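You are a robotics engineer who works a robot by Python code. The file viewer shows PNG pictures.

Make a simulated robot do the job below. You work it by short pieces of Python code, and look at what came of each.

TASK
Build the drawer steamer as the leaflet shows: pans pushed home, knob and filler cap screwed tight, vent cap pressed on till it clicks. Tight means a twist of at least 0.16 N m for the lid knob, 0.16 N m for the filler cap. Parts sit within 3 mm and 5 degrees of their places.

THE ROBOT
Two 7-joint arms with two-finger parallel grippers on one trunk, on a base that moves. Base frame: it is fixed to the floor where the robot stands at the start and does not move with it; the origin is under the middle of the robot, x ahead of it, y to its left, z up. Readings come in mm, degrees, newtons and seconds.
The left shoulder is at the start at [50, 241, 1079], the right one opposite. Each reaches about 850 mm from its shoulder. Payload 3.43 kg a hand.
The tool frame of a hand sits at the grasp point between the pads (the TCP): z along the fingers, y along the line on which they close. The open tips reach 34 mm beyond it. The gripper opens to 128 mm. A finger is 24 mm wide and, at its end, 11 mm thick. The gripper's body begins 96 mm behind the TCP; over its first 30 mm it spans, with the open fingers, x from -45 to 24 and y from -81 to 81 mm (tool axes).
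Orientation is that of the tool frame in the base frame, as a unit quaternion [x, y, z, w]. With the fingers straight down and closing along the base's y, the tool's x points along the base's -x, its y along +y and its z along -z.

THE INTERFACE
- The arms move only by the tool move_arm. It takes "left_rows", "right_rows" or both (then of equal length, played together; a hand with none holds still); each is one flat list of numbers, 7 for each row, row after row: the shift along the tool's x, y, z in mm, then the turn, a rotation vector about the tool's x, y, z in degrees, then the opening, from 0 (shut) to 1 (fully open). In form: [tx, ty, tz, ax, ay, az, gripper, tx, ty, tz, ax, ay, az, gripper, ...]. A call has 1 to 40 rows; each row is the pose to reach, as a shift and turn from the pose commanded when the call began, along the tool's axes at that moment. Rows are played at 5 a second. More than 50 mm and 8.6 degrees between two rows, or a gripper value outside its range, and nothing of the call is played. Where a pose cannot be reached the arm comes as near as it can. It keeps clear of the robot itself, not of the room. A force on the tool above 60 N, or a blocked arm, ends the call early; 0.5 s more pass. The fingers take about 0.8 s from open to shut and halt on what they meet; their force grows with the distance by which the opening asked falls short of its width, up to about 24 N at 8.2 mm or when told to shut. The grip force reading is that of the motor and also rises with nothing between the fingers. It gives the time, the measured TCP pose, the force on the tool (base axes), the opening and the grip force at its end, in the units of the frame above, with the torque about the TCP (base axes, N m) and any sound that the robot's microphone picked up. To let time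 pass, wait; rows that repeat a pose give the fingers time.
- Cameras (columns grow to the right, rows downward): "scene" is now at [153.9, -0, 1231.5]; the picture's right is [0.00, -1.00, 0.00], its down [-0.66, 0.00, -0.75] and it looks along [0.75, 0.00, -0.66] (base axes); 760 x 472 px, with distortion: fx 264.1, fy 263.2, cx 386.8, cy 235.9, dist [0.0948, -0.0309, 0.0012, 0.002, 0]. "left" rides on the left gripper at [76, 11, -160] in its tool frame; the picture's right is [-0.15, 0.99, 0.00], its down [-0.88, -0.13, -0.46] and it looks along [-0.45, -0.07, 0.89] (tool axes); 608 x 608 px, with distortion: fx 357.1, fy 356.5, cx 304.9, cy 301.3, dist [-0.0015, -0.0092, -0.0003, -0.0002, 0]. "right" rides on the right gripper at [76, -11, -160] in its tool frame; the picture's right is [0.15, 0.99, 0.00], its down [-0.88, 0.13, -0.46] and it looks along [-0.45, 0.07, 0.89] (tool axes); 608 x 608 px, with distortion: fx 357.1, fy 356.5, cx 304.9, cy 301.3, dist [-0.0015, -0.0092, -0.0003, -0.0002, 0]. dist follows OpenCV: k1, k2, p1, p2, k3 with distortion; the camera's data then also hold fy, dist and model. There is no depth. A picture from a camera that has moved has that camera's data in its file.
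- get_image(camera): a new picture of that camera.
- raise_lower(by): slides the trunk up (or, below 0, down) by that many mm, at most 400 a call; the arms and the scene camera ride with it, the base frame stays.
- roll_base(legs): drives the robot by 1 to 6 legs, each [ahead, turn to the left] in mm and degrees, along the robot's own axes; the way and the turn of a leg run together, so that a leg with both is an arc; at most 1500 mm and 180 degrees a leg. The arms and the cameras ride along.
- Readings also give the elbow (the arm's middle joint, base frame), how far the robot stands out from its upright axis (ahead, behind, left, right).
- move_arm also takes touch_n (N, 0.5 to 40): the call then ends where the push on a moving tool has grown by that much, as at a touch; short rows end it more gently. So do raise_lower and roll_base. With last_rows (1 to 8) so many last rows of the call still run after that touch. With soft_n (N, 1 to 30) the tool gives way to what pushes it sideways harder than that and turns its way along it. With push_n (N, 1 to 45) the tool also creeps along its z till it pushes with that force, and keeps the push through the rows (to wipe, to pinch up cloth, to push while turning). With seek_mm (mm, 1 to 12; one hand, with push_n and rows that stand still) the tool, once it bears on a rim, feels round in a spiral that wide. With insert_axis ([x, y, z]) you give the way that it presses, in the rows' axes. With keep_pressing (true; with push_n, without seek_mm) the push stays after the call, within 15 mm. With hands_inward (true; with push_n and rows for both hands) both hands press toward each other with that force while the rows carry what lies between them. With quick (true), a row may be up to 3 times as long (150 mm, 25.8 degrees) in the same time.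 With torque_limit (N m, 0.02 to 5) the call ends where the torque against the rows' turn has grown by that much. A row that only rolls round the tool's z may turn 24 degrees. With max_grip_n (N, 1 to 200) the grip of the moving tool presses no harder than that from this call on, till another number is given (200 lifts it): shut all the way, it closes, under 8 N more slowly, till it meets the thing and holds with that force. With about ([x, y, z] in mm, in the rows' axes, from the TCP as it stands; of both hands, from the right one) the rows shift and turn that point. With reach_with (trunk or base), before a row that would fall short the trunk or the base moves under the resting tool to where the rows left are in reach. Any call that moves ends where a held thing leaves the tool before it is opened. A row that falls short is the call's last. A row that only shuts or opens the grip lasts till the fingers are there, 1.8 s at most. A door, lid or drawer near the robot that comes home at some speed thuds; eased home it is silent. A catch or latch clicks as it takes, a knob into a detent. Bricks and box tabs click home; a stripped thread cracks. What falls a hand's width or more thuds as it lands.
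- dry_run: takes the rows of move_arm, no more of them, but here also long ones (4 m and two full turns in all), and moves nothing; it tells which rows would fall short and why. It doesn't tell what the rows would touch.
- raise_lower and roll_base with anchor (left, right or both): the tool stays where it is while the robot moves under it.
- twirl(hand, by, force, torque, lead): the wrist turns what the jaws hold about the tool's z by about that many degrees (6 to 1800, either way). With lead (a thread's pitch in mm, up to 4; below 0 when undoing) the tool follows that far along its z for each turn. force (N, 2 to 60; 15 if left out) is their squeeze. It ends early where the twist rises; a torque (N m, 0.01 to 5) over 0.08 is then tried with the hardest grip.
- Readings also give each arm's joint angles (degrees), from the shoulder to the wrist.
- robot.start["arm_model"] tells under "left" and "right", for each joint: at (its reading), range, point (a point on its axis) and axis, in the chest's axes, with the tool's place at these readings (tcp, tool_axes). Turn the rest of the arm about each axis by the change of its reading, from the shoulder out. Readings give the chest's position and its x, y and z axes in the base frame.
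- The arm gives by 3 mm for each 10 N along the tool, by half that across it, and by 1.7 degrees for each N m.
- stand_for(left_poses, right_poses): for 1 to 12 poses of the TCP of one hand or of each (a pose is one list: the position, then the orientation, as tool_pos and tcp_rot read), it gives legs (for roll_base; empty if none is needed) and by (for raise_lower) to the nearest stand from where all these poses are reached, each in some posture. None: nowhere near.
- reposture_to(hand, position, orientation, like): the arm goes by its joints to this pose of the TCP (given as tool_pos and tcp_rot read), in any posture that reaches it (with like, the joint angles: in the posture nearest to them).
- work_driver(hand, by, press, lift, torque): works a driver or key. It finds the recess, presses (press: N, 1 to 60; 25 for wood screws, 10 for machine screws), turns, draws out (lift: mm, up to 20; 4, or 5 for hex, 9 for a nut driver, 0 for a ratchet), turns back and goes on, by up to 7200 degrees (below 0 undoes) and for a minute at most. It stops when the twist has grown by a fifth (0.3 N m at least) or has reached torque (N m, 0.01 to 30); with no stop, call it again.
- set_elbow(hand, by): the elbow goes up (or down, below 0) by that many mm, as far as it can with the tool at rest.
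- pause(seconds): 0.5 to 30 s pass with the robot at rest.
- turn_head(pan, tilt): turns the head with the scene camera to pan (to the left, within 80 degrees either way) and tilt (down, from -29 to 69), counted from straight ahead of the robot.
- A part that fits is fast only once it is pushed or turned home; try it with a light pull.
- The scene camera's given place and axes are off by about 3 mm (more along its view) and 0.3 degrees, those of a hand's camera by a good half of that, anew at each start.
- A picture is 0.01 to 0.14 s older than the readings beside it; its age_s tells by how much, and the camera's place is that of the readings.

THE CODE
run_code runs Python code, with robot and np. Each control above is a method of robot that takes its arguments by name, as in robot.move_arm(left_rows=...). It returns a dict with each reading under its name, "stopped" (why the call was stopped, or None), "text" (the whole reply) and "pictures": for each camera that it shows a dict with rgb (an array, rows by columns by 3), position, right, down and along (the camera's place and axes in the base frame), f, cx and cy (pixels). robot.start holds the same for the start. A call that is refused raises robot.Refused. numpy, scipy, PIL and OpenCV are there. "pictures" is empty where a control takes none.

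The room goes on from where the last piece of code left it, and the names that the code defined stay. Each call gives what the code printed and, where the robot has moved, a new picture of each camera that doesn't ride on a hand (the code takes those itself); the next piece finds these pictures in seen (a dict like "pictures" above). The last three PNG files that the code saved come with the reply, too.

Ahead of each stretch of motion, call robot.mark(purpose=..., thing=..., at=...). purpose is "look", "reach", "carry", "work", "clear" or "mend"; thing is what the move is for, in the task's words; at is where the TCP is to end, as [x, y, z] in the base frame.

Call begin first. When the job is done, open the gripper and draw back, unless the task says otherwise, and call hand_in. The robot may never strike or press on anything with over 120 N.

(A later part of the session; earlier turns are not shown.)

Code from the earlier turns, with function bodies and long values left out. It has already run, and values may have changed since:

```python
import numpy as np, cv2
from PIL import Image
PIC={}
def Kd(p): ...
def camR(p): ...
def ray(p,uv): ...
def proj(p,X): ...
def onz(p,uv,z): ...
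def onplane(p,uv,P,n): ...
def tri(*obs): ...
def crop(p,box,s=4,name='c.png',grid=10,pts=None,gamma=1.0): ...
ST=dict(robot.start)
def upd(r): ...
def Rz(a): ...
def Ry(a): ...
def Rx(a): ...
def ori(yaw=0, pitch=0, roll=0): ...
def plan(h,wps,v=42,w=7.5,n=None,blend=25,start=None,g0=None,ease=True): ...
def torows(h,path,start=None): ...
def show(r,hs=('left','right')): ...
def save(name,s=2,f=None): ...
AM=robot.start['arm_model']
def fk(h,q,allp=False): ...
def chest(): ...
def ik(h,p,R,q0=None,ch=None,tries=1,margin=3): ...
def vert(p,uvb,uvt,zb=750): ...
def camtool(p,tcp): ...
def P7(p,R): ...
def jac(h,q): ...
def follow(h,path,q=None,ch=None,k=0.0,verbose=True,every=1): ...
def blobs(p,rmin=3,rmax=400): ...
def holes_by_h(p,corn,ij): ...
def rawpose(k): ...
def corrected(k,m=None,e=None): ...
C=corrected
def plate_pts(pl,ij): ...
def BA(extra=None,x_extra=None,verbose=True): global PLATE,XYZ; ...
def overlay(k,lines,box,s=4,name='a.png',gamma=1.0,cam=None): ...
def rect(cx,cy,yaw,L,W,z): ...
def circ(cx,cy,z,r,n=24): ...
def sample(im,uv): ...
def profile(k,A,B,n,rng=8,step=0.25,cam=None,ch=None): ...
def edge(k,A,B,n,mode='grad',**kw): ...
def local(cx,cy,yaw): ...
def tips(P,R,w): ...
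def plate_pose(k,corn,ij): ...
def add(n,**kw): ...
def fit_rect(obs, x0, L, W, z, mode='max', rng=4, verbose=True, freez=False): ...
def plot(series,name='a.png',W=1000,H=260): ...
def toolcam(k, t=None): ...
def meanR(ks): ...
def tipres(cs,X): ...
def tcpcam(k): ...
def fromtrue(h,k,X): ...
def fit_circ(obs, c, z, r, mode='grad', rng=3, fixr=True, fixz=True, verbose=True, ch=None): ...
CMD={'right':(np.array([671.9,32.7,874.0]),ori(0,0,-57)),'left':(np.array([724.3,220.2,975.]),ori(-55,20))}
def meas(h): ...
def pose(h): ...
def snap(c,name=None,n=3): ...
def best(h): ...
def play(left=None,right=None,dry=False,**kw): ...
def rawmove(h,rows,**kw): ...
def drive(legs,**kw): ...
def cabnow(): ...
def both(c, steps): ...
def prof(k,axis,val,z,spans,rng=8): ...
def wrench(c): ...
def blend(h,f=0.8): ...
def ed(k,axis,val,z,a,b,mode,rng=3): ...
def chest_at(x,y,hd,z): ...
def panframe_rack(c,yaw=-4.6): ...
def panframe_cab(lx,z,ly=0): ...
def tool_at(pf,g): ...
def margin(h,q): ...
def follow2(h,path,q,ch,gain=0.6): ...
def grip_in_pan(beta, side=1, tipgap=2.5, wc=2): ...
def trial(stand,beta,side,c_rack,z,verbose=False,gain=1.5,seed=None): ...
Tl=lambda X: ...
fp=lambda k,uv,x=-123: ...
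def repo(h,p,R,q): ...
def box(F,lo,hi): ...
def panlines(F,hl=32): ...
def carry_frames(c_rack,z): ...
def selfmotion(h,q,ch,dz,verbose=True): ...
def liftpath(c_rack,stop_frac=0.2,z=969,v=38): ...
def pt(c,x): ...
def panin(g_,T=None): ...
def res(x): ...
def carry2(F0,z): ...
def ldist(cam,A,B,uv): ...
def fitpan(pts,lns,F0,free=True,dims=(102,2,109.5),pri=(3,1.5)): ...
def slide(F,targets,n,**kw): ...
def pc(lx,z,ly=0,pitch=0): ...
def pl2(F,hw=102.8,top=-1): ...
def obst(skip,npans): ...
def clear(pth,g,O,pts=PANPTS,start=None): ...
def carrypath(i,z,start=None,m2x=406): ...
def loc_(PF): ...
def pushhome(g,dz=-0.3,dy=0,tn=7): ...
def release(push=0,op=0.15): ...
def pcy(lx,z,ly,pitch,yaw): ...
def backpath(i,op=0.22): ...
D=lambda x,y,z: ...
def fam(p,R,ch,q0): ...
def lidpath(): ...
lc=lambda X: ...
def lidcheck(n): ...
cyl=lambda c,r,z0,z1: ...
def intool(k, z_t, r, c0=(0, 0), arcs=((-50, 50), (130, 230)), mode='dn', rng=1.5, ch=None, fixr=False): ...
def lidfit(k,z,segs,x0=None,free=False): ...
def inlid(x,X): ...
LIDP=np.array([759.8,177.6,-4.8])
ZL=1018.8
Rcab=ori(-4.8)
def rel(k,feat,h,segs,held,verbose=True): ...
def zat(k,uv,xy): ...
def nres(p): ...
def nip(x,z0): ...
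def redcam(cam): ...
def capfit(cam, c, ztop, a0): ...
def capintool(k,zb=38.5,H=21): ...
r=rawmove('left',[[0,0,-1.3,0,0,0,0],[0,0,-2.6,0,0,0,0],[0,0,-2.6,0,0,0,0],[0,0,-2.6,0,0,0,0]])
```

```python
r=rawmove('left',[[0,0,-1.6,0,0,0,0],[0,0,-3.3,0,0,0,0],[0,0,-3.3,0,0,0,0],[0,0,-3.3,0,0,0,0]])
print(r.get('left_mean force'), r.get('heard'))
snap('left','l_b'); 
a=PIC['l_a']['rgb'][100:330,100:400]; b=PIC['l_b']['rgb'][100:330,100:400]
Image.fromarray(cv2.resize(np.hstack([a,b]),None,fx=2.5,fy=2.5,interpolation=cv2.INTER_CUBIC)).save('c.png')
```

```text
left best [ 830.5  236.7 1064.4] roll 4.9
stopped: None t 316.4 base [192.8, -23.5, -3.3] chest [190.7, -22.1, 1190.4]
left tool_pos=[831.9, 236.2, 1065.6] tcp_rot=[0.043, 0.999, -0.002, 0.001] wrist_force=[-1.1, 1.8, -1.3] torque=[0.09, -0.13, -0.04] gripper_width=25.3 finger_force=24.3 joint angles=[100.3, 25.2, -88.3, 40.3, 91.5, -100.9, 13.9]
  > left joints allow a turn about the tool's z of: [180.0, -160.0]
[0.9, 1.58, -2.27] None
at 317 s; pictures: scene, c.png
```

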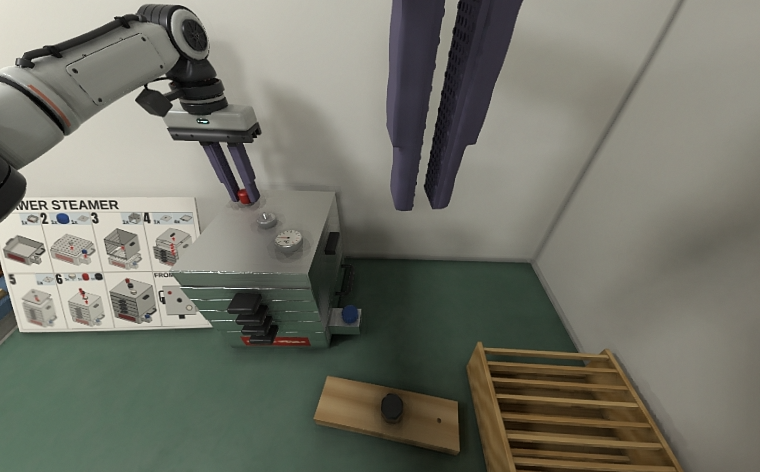

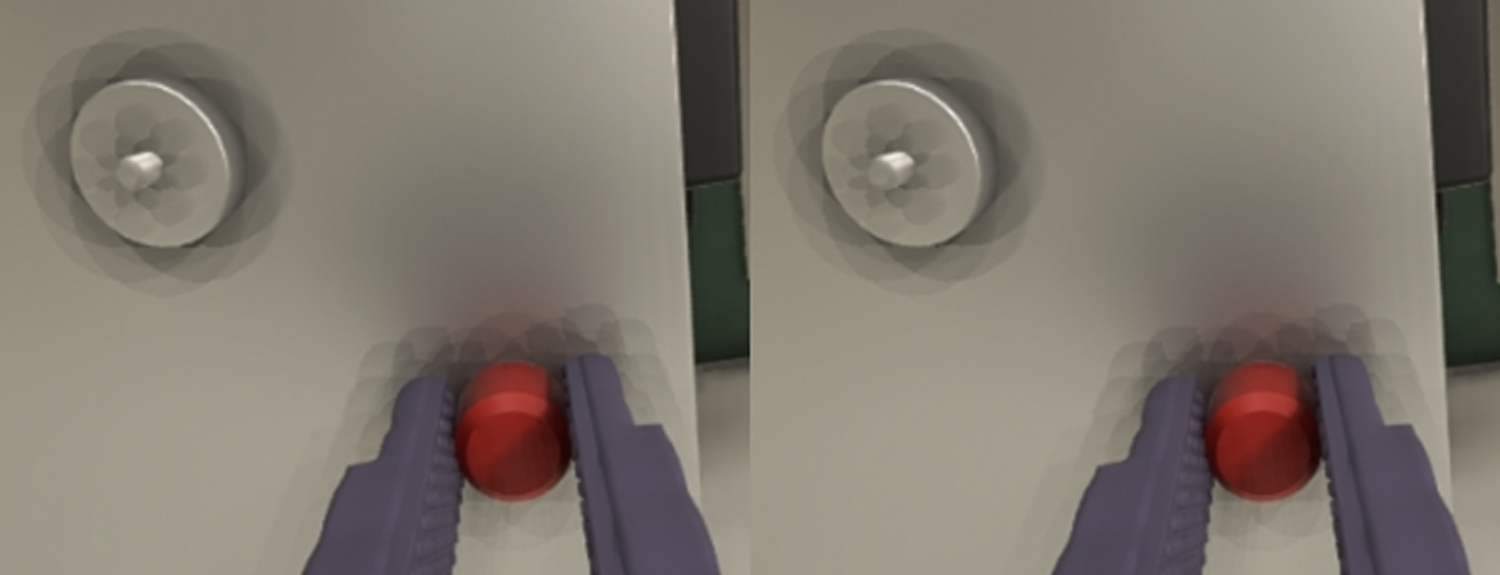

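```python
print(list(PIC.keys())[-40:])
K=np.array([498.9,-49.4,815.3])
for k in list(PIC.keys())[-40:]:
    try:
        p=C(k); uv=proj(p,K); d=np.linalg.norm(p['position']-K)
        uv=np.array(uv).ravel()
        if 0<uv[0]<p['rgb'].shape[1] and 0<uv[1]<p['rgb'].shape[0] and (K-p['position'])@p['along']>0: print(k,uv.round(0),round(d))
    except Exception as e: print(k,e); break
```

```text
['l67', 's67', 'r67', 'l68', 's68', 'r68', 'l69', 'l70', 's70', 'l71', 'l72', 'l73', 's73', 'r73', 'l74', 's74', 'r74', 'l75', 's75', 'r75', 'l76', 's76', 'r76', 'l77', 'l78', 's78', 'l79', 'l80', 'l81', 's81', 'r81', 'l82', 's82', 'l83', 's83', 'l84', 's84', 'l_a', 's_a', 'l_b']
s67 [391. 406.] 560
r67 [305. 151.] 627
s68 [391. 406.] 560
r68 [305. 151.] 627
l70 [433. 230.] 247
s70 [391. 406.] 563
l71 [461. 265.] 202
l72 [464. 262.] 203
l73 [437. 230.] 250
s73 [391. 405.] 559
r73 [305. 151.] 628
l74 [105.  45.] 500
s74 [391. 405.] 559
r74 [306. 150.] 626
l75 [100.  43.] 494
s75 [391. 405.] 559
r75 [306. 150.] 626
l76 [87. 38.] 467
s76 [391. 405.] 559
r76 [306. 150.] 626
l77 [84. 36.] 466
l78 [291. 323.] 255
s78 [391. 405.] 559
l79 [289. 360.] 215
l80 [291. 358.] 216
s81 [391. 405.] 558
r81 [306. 150.] 626
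s82 [391. 405.] 558
s83 [391. 405.] 558
s84 [391. 405.] 558
s_a [391. 405.] 558
at 317 s; pictures: none, as the robot has not moved
```

```python
crop('l79',(239,310,339,410),8,'a.png',gamma=0.55)
crop('l71',(401,205,521,325),7,'b.png',gamma=0.55)
crop('s_a',(361,378,421,438),13,'c.png',gamma=0.55)
```

```text
at 317 s; pictures: a.png, b.png, c.png
```

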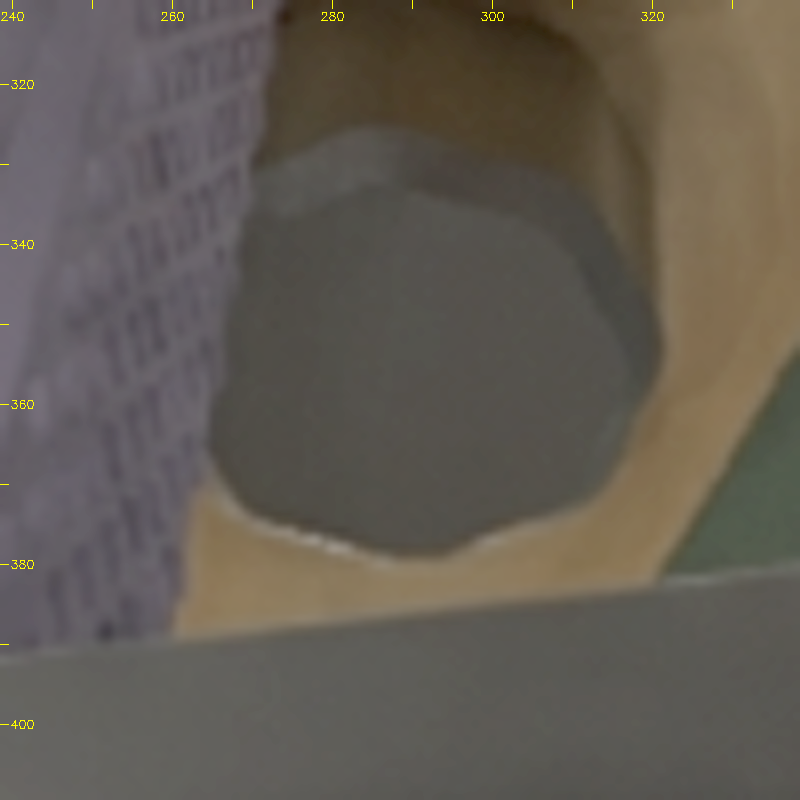

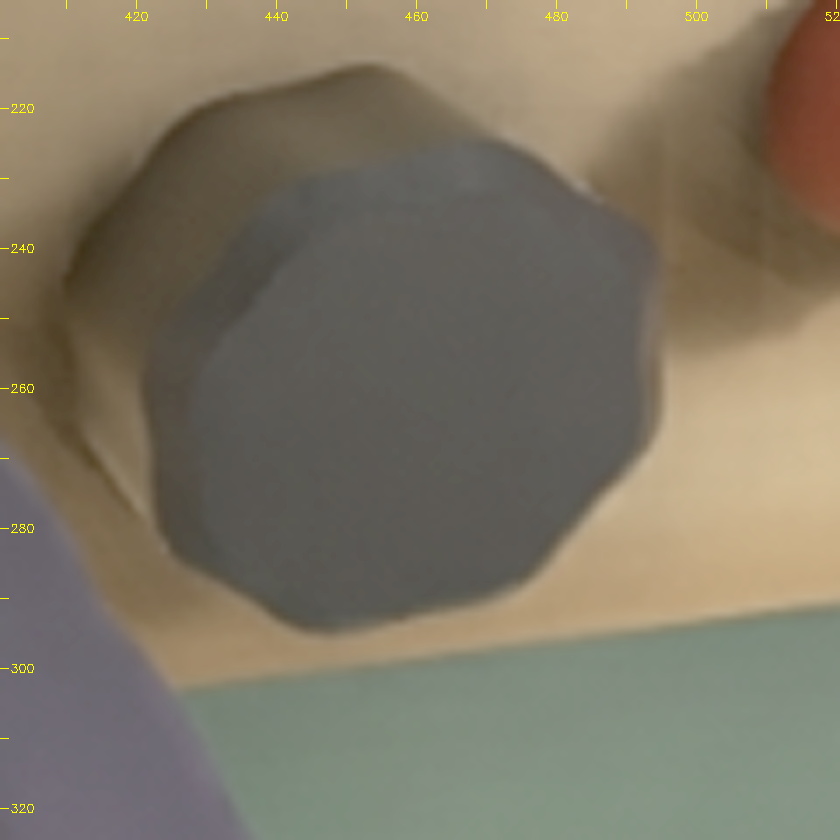

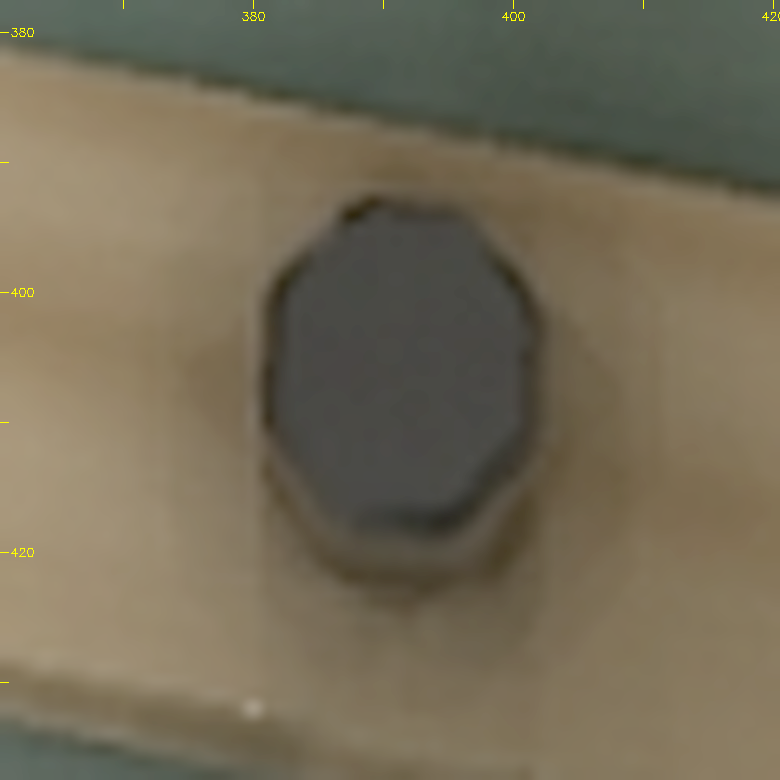

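```python
p=C('l71')
for uv in [(467,224),(494,238),(495,265),(476,287),(446,295),(426,284),(421,256),(441,231)]:
    X=onz(p,uv,812); d=X[:2]-K[:2]; print(uv,X.round(1),round(np.degrees(np.arctan2(d[1],d[0])),1),round(np.degrees(np.arctan2(d[1],d[0]))%45,1),round(np.linalg.norm(d),1))
p=C('l79')
for uv in [(286,325),(310,333),(321,354),(313,372),(292,379.5),(269,374)]:
    X=onz(p,uv,812); d=X[:2]-K[:2]; print(uv,X.round(1),round(np.degrees(np.arctan2(d[1],d[0])),1),round(np.degrees(np.arctan2(d[1],d[0]))%45,1),round(np.linalg.norm(d),1))
print([ (j['range']) for j in robot.start['arm_model']['left']['joints']] if 'joints' in robot.start['arm_model']['left'] else robot.start['arm_model']['left'].keys())
```

```text
(467, 224) [479.9 -41.9 812. ] 158.3 23.3 20.4
(494, 238) [492.2 -30.3 812. ] 109.2 19.2 20.3
(495, 265) [507.4 -31.8 812. ] 64.1 19.1 19.6
(476, 287) [516.7 -43.2 812. ] 19.1 19.1 18.9
(446, 295) [515.6 -59.4 812. ] -31.0 14.0 19.5
(426, 284) [505.  -68.2 812. ] -72.2 17.8 19.8
(421, 256) [488.2 -67.1 812. ] -121.2 13.8 20.7
(441, 231) [478.7 -54.7 812. ] -165.2 14.8 20.9
(286, 325) [493.2 -28.2 812. ] 105.0 15.0 21.9
(310, 333) [507.9 -30.7 812. ] 64.4 19.4 20.7
(321, 354) [517.4 -43.8 812. ] 16.8 16.8 19.4
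(313, 372) [515.6 -58.  812. ] -27.1 17.9 18.8
(292, 379.5) [504.  -66.4 812. ] -73.1 16.9 17.7
(269, 374) [489.3 -65.1 812. ] -121.5 13.5 18.4
dict_keys(['at', 'range', 'point', 'axis', 'slides', 'tcp', 'tool_axes'])
at 317 s; pictures: none, as the robot has not moved
```

```python
print(AM['left']['range'])
CMD['left']=(np.array([831.2,236.4,1066.0]),Rcab)
RK=ori(39.5)
pth=plan('left',[((831,236.4,1112),Rcab,0.33),((565,160,1100),ori(15),0.42),((512,85,930),ori(30),0.45),((500,-45,890),RK,0.45),((498.9,-49.4,868),RK,0.45)],g0=0.33)
pre=[(CMD['left'][0],Rcab,0.33)]
full=pre+pth
print(len(full))
o=follow2('left',full,ST['left_joint angles'],chest())
for i in range(0,len(o),2): print(i,full[i][0].round(0),o[i][0].round(0),o[i][1].round(0),round(o[i][2],1))
print(o[-1][0].round(0))
r=play(left=full,dry=True)
```

```text
[[-66.0, 170.0], [-23.0, 147.0], [-147.0, 147.0], [2.0, 144.0], [-164.0, 164.0], [-115.0, 115.0], [-172.0, 172.0]]
19
0 [ 831.  236. 1066.] [ 101.   25.  -89.   40.   92. -101.   14.] [ 545.  311. 1245.] 0.0
2 [ 825.  235. 1103.] [ 105.   24.  -91.   38.   95. -104.   13.] [ 542.  305. 1266.] 0.0
4 [ 753.  214. 1108.] [ 109.   38.  -92.   70.  101. -103.   38.] [ 509.  374. 1271.] 0.0
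6 [ 672.  191. 1105.] [ 113.   46.  -94.   94.  107. -101.   60.] [ 479.  412. 1278.] 0.0
8 [ 591.  168. 1101.] [118.  51. -96. 113. 113. -98.  79.] [ 455.  431. 1289.] 0.0
10 [ 549.  138. 1050.] [ 117.   49. -101.  124.  110.  -89.   96.] [ 462.  426. 1286.] 0.0
12 [526. 105. 976.] [ 110.   43. -107.  130.  100.  -79.  113.] [ 493.  399. 1268.] 0.0
14 [509.  55. 921.] [ 102.   31. -109.  128.   91.  -73.  131.] [ 533.  342. 1243.] 0.0
16 [502. -25. 896.] [  97.   14. -108.  118.   89.  -73.  144.] [ 561.  256. 1222.] 0.0
18 [499. -49. 868.] [  93.    9. -109.  113.   85.  -72.  147.] [ 565.  228. 1199.] 0.0
[  93.    9. -109.  113.   85.  -72.  147.]
19 rows: every row is in reach
at 319 s; pictures: scene
```

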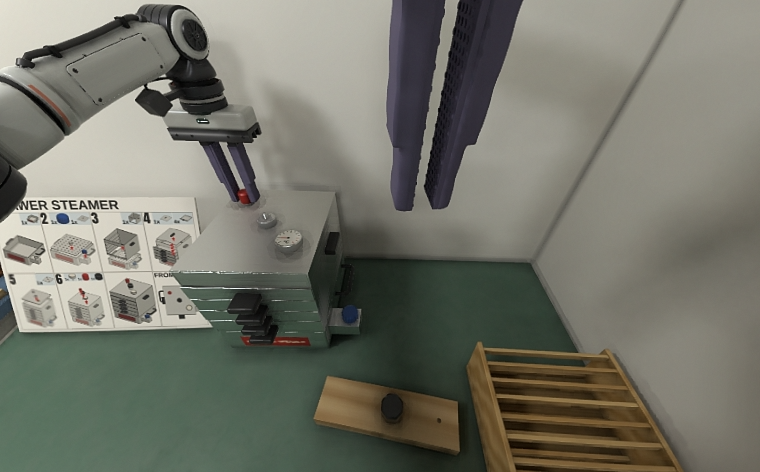

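```python
robot.mark(purpose='clear',thing='vent cap',at=[829,236,1100])
p0=CMD['left'][0]
r=play(left=[(p0,Rcab,0.33),(p0+[0,0,12],Rcab,0.33),(np.array([829,236,1100.]),Rcab,0.33)])
assert not r['stopped']
pth=plan('left',[((800,228,1110),Rcab,0.35),((565,160,1100),ori(15),0.42),((512,85,930),ori(30),0.45),((500,-45,890),RK,0.45),((498.9,-49.4,868),RK,0.45)])
r=play(left=pth,dry=True)
if 'every row is in reach' in r['text']:
    robot.mark(purpose='reach',thing='lid knob',at=[498.9,-49.4,868])
    r=play(left=pth)
    snap('left','l85'); snap('scene','s85'); save('l85',1.5)
    crop('s85',(150,160,400,380),4,'b.png')
```

```text
left cmd [ 829.  236. 1100.] best [ 828.4  235.9 1099.8] rot err [-0.07, -0.13, -0.04] elbow [546.1, 303.3, 1258.8]
stopped: None t 320.2 base [192.8, -23.5, -3.3] chest [190.5, -22.4, 1190.4]
left tool_pos=[827.1, 236.5, 1099.5] tcp_rot=[0.042, 0.999, -0.001, 0.001] wrist_force=[0.4, 0.0, -0.7] torque=[0.02, 0.04, 0.02] gripper_width=41.9 finger_force=0.0 joint angles=[103.4, 23.1, -87.3, 36.1, 91.1, -104.5, 11.9]
  > left joints allow a turn about the tool's z of: [180.0, -160.0]
17 rows: every row is in reach
left cmd [498.9 -49.4 868. ] best [499.2 -49.7 868.8] rot err [0.21, 0.05, -0.16] elbow [561.5, 240.5, 1150.1]
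stopped: None t 324.2 base [192.8, -23.5, -3.3] chest [190.4, -22.9, 1192.6]
left tool_pos=[498.2, -50.5, 868.8] tcp_rot=[-0.337, 0.942, 0.001, 0.0] wrist_force=[1.1, 0.3, 0.4] torque=[-0.01, -0.02, -0.02] gripper_width=57.1 finger_force=0.0 joint angles=[82.8, 11.6, -100.3, 112.7, 79.0, -82.1, 145.0]
  > left joints allow a turn about the tool's z of: [320.0, -30.0]
at 324 s; pictures: scene, l85.png, b.png
```

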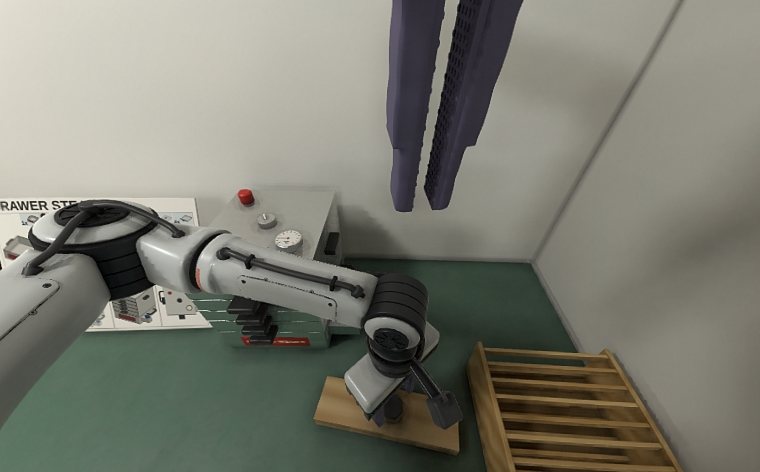

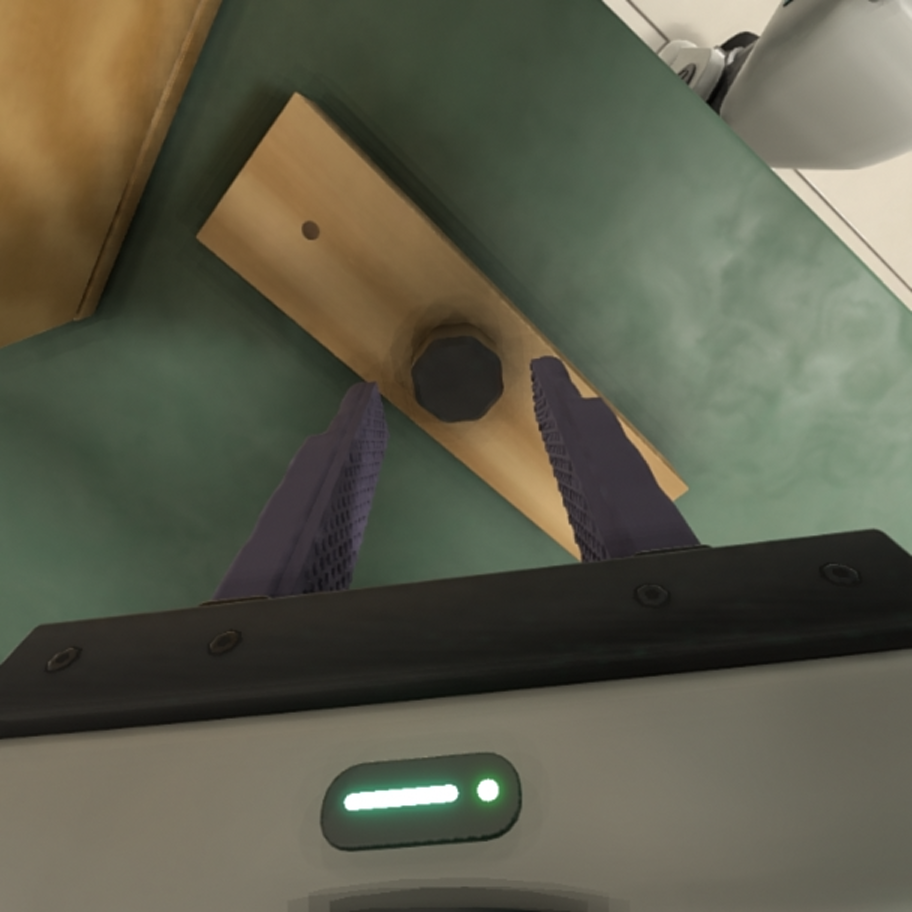

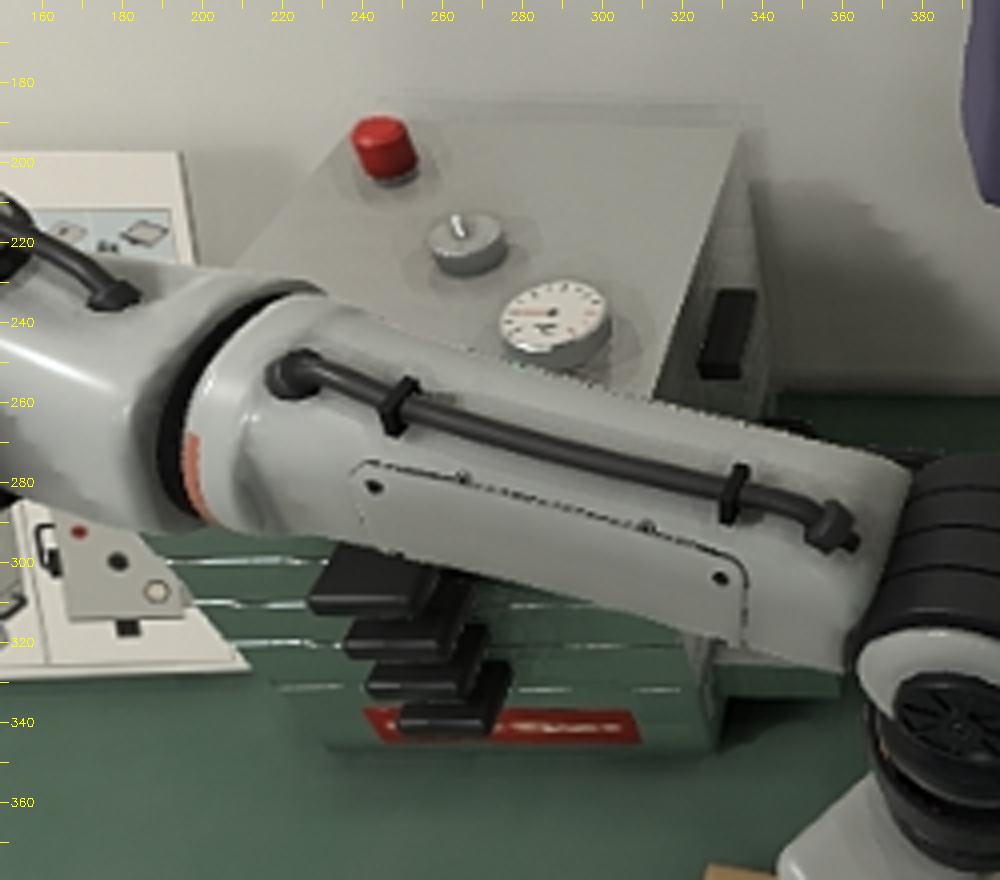

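```python
P,R=tcpcam('l85'); print(P)
def octo(c,z,r,a0): 
    return np.array([[c[0]+r*np.cos(np.radians(a0+45*i)),c[1]+r*np.sin(np.radians(a0+45*i)),z] for i in range(9)])
overlay('l85',[octo(K,812,19.7,17),octo(K,790,19.7,17)],(255,200,355,300),9,'a.png',gamma=0.55)
print(R.inv().apply(K-P))
```

```text
[499.6 -49.3 868.8]
[ 0.7  0.1 53.5]
at 324 s; pictures: a.png
```

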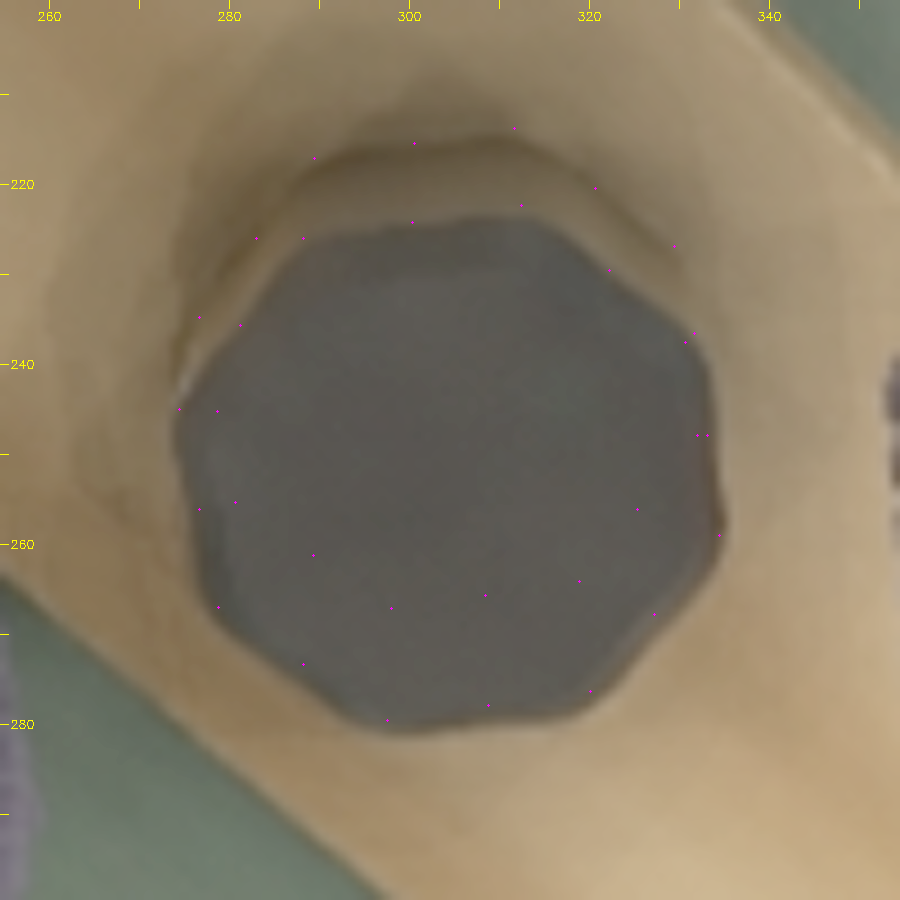

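```python
robot.mark(purpose='reach',thing='lid knob',at=[499,-49.3,829.5])
G=np.array([499.0,-49.2,829.8])
pth=plan('left',[(G,RK,0.42)],v=20)
pth=pth+[(G,RK,0.42),(G,RK,0)]
r=play(left=pth,max_grip_n=200)
snap('left','l86'); save('l86',1.5)
P,R=tcpcam('l86'); print(P)
```

```text
left cmd [499.  -49.2 829.8] best [499.6 -49.9 829.2] rot err [-0.0, 0.12, 0.17] elbow [553.3, 239.4, 1125.0]
stopped: None t 326.1 base [192.8, -23.5, -3.3] chest [190.4, -22.9, 1192.6]
left tool_pos=[498.0, -49.2, 829.1] tcp_rot=[-0.339, 0.941, -0.001, -0.001] wrist_force=[0.0, 0.0, 0.6] torque=[0.03, 0.01, 0.01] gripper_width=38.7 finger_force=23.5 joint angles=[78.7, 11.3, -103.7, 110.3, 73.9, -79.2, 144.8]
  > left joints allow a turn about the tool's z of: [320.0, -30.0]
[500.2 -50.2 829.3]
at 326 s; pictures: scene, l86.png
```

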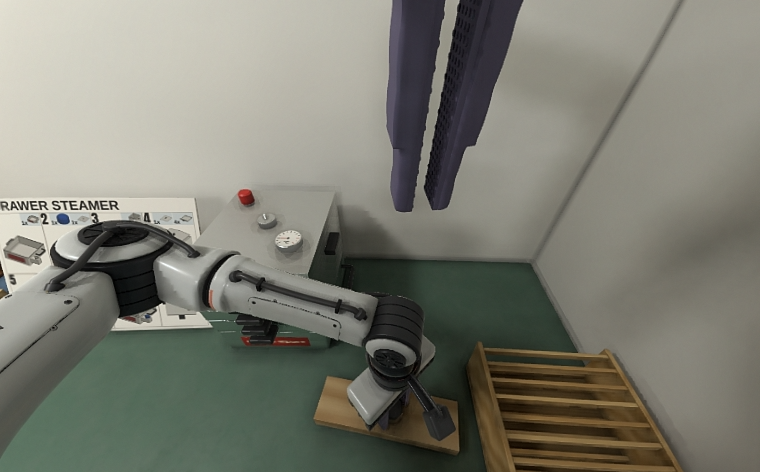

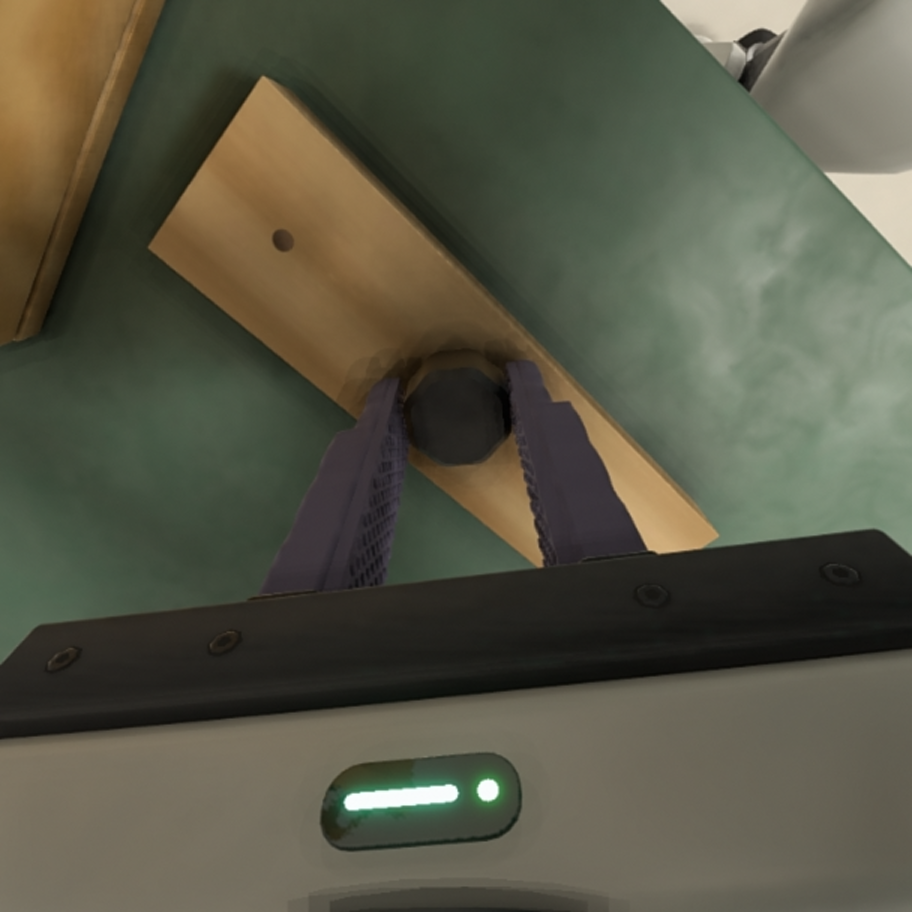

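```python
cam=toolcam('l86')
def tcirc(c,z,r): return np.array([[c[0]+r*np.cos(a),c[1]+r*np.sin(a),z] for a in np.radians(np.arange(0,361,10))])
overlay('l86',[tcirc((0,0),39.2,20),tcirc((0,0),17,20),tcirc((0,0),14,17)],(255,222,355,322),9,'a.png',gamma=0.55,cam=cam)
RS=ori(118)
STUD=np.array([LIDP[0],LIDP[1]])
pth=plan('left',[((499,-49,875),RK,0),((512,85,930),ori(50),0),((565,160,1118),ori(78),0),((STUD[0]-25,STUD[1]-2,1118),ori(112),0),((STUD[0],STUD[1],1108),RS,0)])
o=follow2('left',pth,ST['left_joint angles'],chest())
for i in range(0,len(o),2): print(i,pth[i][0].round(0),o[i][0].round(0),o[i][1].round(0),round(o[i][2],1))
print(o[-1][0].round(0))
r=play(left=pth,dry=True)
```

```text
0 [499. -49. 840.] [  79.   12. -102.  111.   75.  -81.  145.] [ 558.  241. 1130.] 0.0
2 [502. -16. 889.] [ 83.  19. -97. 119.  80. -85. 146.] [ 556.  278. 1154.] 0.0
4 [510.  61. 920.] [ 87.  35. -94. 129.  84. -87. 145.] [ 528.  361. 1175.] 0.0
6 [527. 106. 982.] [ 95.  45. -89. 130.  95. -91. 146.] [ 499.  405. 1212.] 0.0
8 [ 548.  136. 1058.] [106.  49. -87. 124. 107. -97. 149.] [ 475.  425. 1253.] 0.0
10 [ 581.  161. 1117.] [ 116.   50.  -90.  114.  113. -102.  150.] [ 460.  428. 1285.] 0.0
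12 [ 655.  168. 1118.] [118.  44. -98.  97. 111. -99. 152.] [ 476.  404. 1300.] 0.0
14 [ 729.  175. 1117.] [ 118.   35. -105.   77.  112.  -96.  154.] [ 499.  364. 1312.] 0.0
16 [ 760.  178. 1108.] [ 117.   31. -110.   68.  113.  -94.  155.] [ 510.  343. 1314.] 0.0
[ 117.   31. -110.   68.  113.  -94.  155.]
17 rows: every row is in reach
at 326 s; pictures: scene, a.png
```

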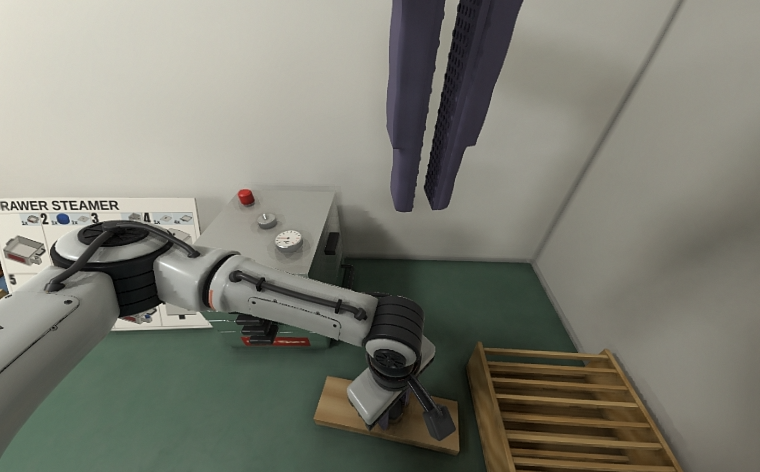

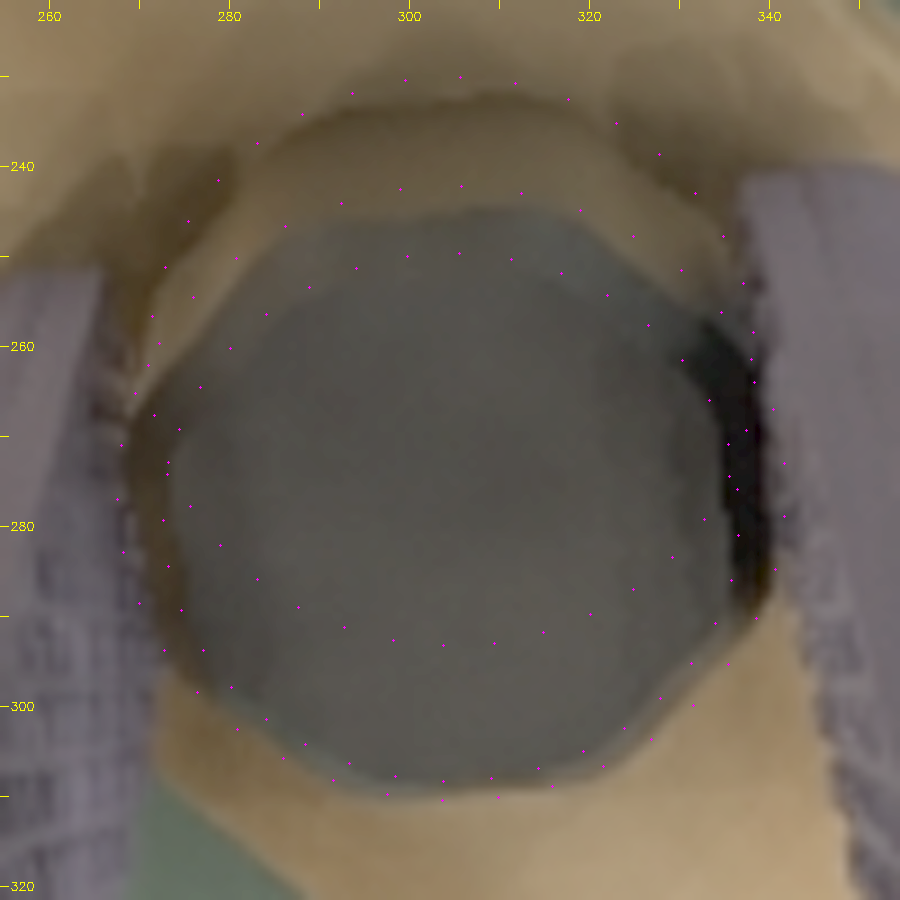

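```python
robot.mark(purpose='carry',thing='lid knob',at=[759.8,177.6,1108])
r=play(left=pth)
snap('left','l87'); snap('scene','s87'); save('l87',1.5)
P,R=tcpcam('l87'); print(P)
```

```text
left cmd [ 759.8  177.6 1108. ] best [ 759.8  179.9 1110.7] rot err [-0.11, 0.12, 0.09] elbow [520.4, 351.6, 1280.8]
stopped: None t 330.0 base [192.8, -23.4, -3.3] chest [190.4, -22.7, 1192.8]
left tool_pos=[758.8, 178.7, 1111.6] tcp_rot=[0.858, -0.514, 0.0, 0.001] wrist_force=[0.1, 0.6, -0.2] torque=[0.02, -0.03, 0.02] gripper_width=38.7 finger_force=23.6 joint angles=[109.4, 32.4, -94.5, 67.7, 103.2, -101.6, 157.4]
  > left joints allow a turn about the tool's z of: [330.0, -10.0]
[ 760.2  180.4 1110.3]
at 330 s; pictures: scene, l87.png
```

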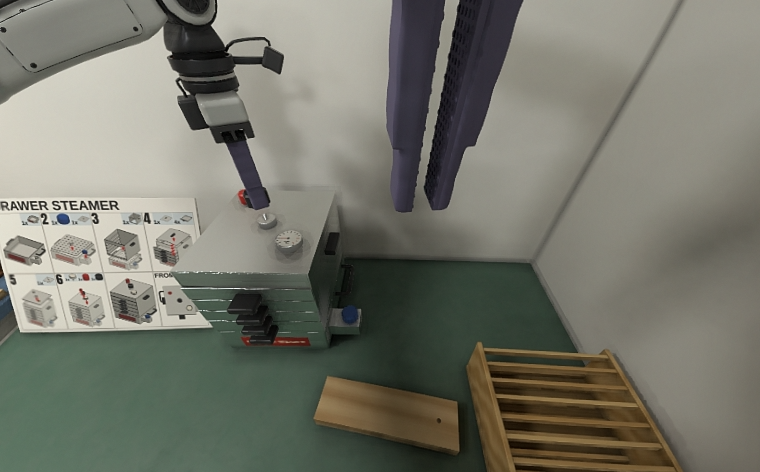

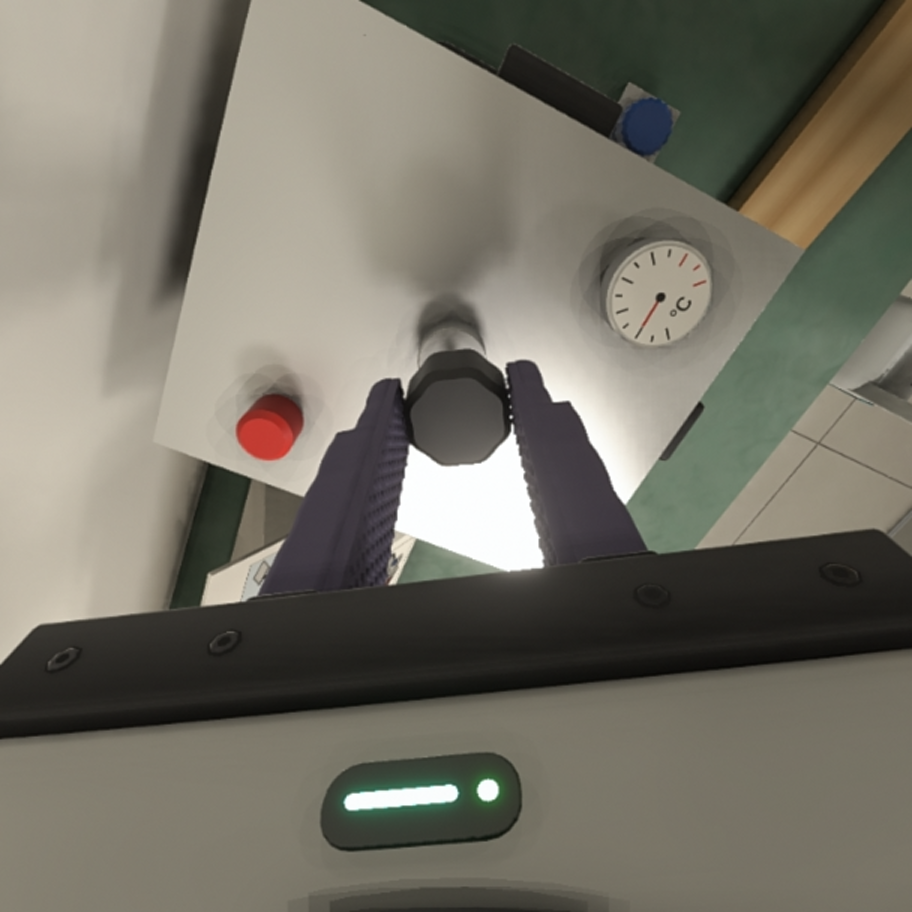

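```python
def studoff(k,segs,z=ZL):
    x=fit_rect([(k,*s) for s in segs],LIDP,246.5,216.3,z,mode='grad',rng=3.5,freez=True)
    P,R=tcpcam(k); S_=np.array([x[0],x[1],x[5]+14]); t=R.inv().apply(S_-P); print('boss top in tool',t.round(2).tolist(),'P',P.round(2).tolist(),'tilt',np.degrees(R.apply([0,0,1])[:2]).round(2).tolist()); return x,t
segs=[('R',-110,-50),('R',-40,20),('R',60,110),('B',-90,-10),('B',10,90),('F',-95,-30),('F',40,70),('L',50,110)]
x,t=studoff('l87',segs)
def wc(c,z,r): return np.array([[c[0]+r*np.cos(a),c[1]+r*np.sin(a),z] for a in np.radians(np.arange(0,361,10))])
overlay('l87',[wc(x,x[5],16),wc(x,x[5]+14,16)],(255,180,355,280),9,'a.png')
overlay('l87',[rect(x[0],x[1],x[2],x[3],x[4],x[5])],(80,0,560,400),2.5 if 0 else 3,'b.png')
```

```text
rect [762.52, 179.85, -4.83, 246.59, 216.14, 1018.85] [('l87', 'R', 0.3), ('l87', 'R', 0.0), ('l87', 'R', -0.1), ('l87', 'R', -0.1), ('l87', 'R', -0.1), ('l87', 'R', -0.0), ('l87', 'B', -0.1), ('l87', 'B', 0.0), ('l87', 'B', 0.1), ('l87', 'B', -0.0), ('l87', 'F', 0.1), ('l87', 'F', 0.2), ('l87', 'F', 0.2), ('l87', 'F', -3.8), ('l87', 'L', -0.0), ('l87', 'L', 0.0)]
boss top in tool [1.6, -2.1, 77.42] P [760.16, 180.44, 1110.28] tilt [-0.18, -0.13]
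at 330 s; pictures: a.png, b.png
```

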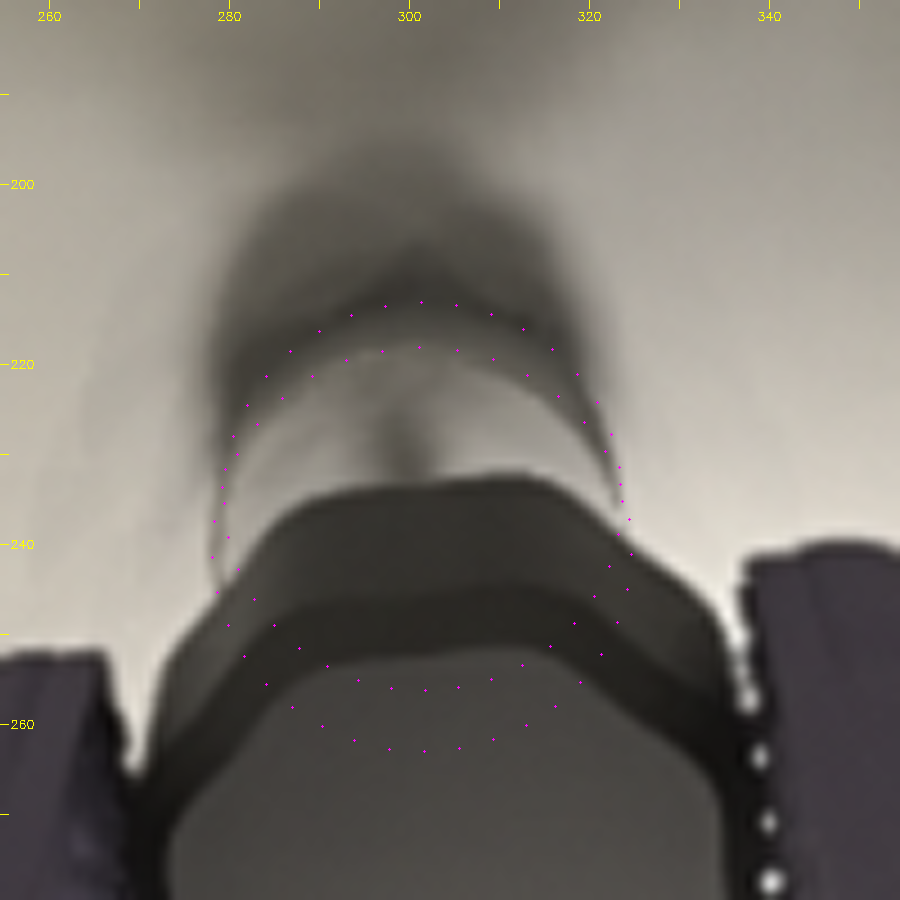

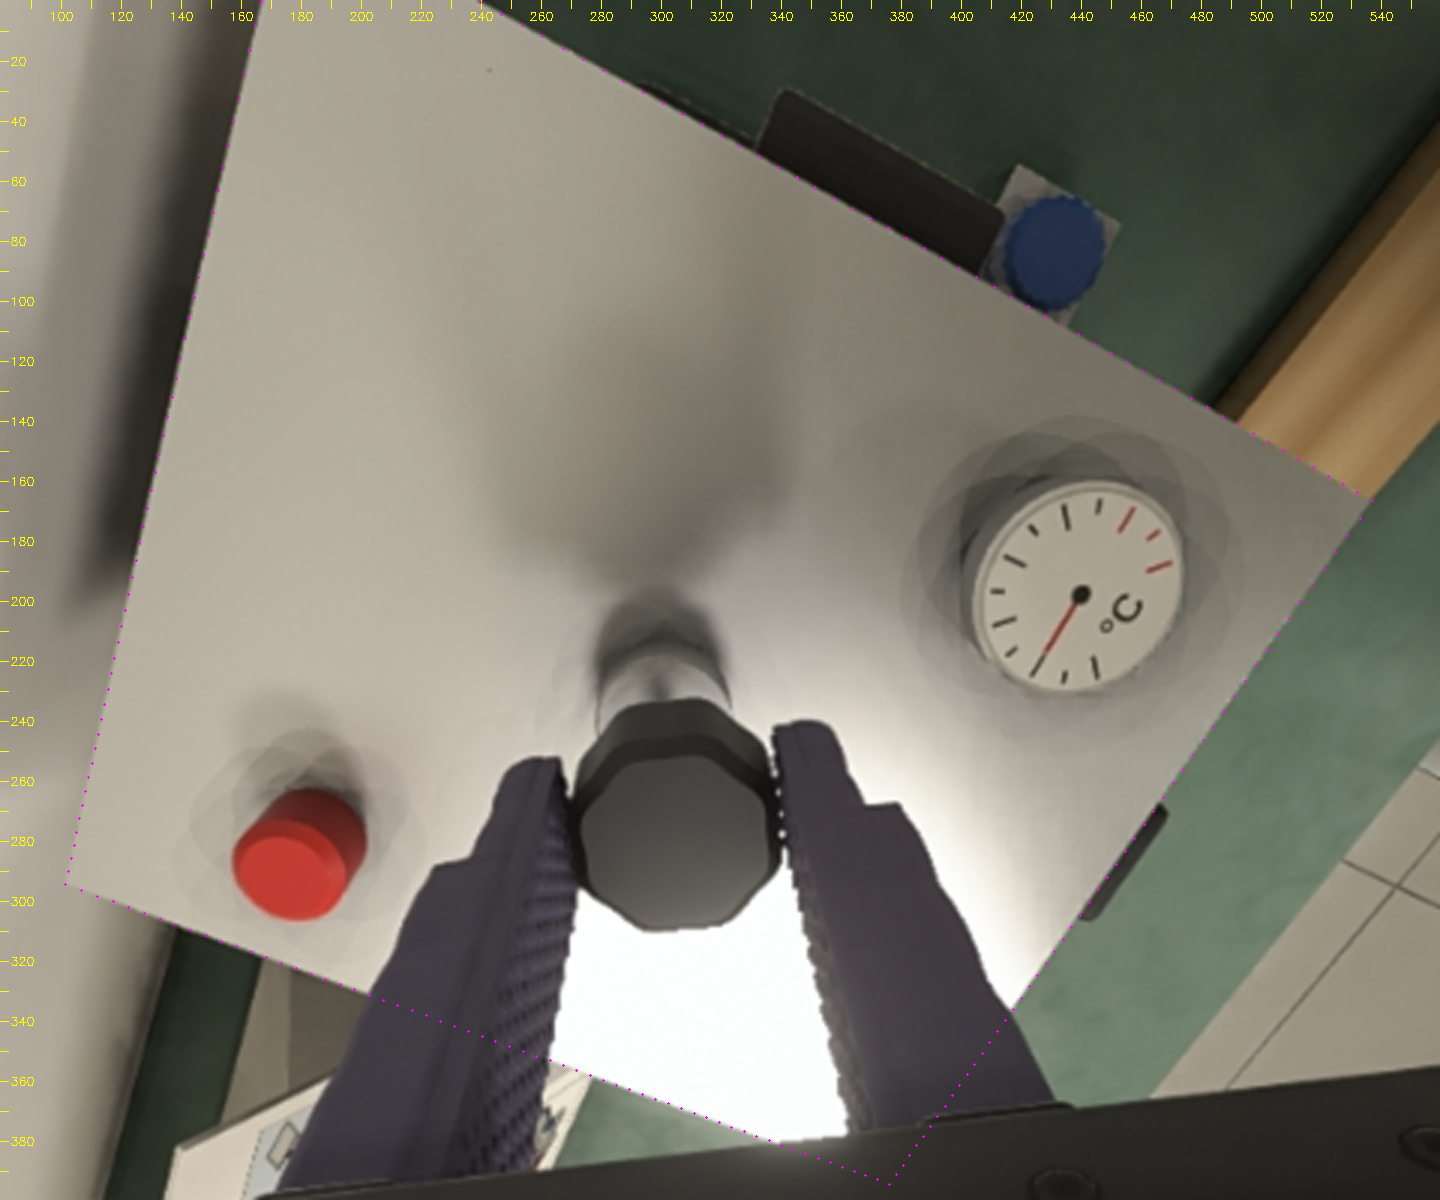

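```python
cam=toolcam('l87')
def tocto(c,z,r,a0=22.5): return np.array([[c[0]+r*np.cos(np.radians(a0+45*i)),c[1]+r*np.sin(np.radians(a0+45*i)),z] for i in range(9)])
def dense(L,n=8): return [np.array([p]) for i in range(len(L)-1) for p in np.linspace(L[i],L[i+1],n)]
overlay('l87',dense(tocto((0,0),39.2,20.2))+dense(tocto((0,0),17,20.2))+dense(tocto((0,0),14,17.5)),(255,222,355,322),9,'a.png',gamma=0.6,cam=cam)
```

```text
at 330 s; pictures: a.png
```

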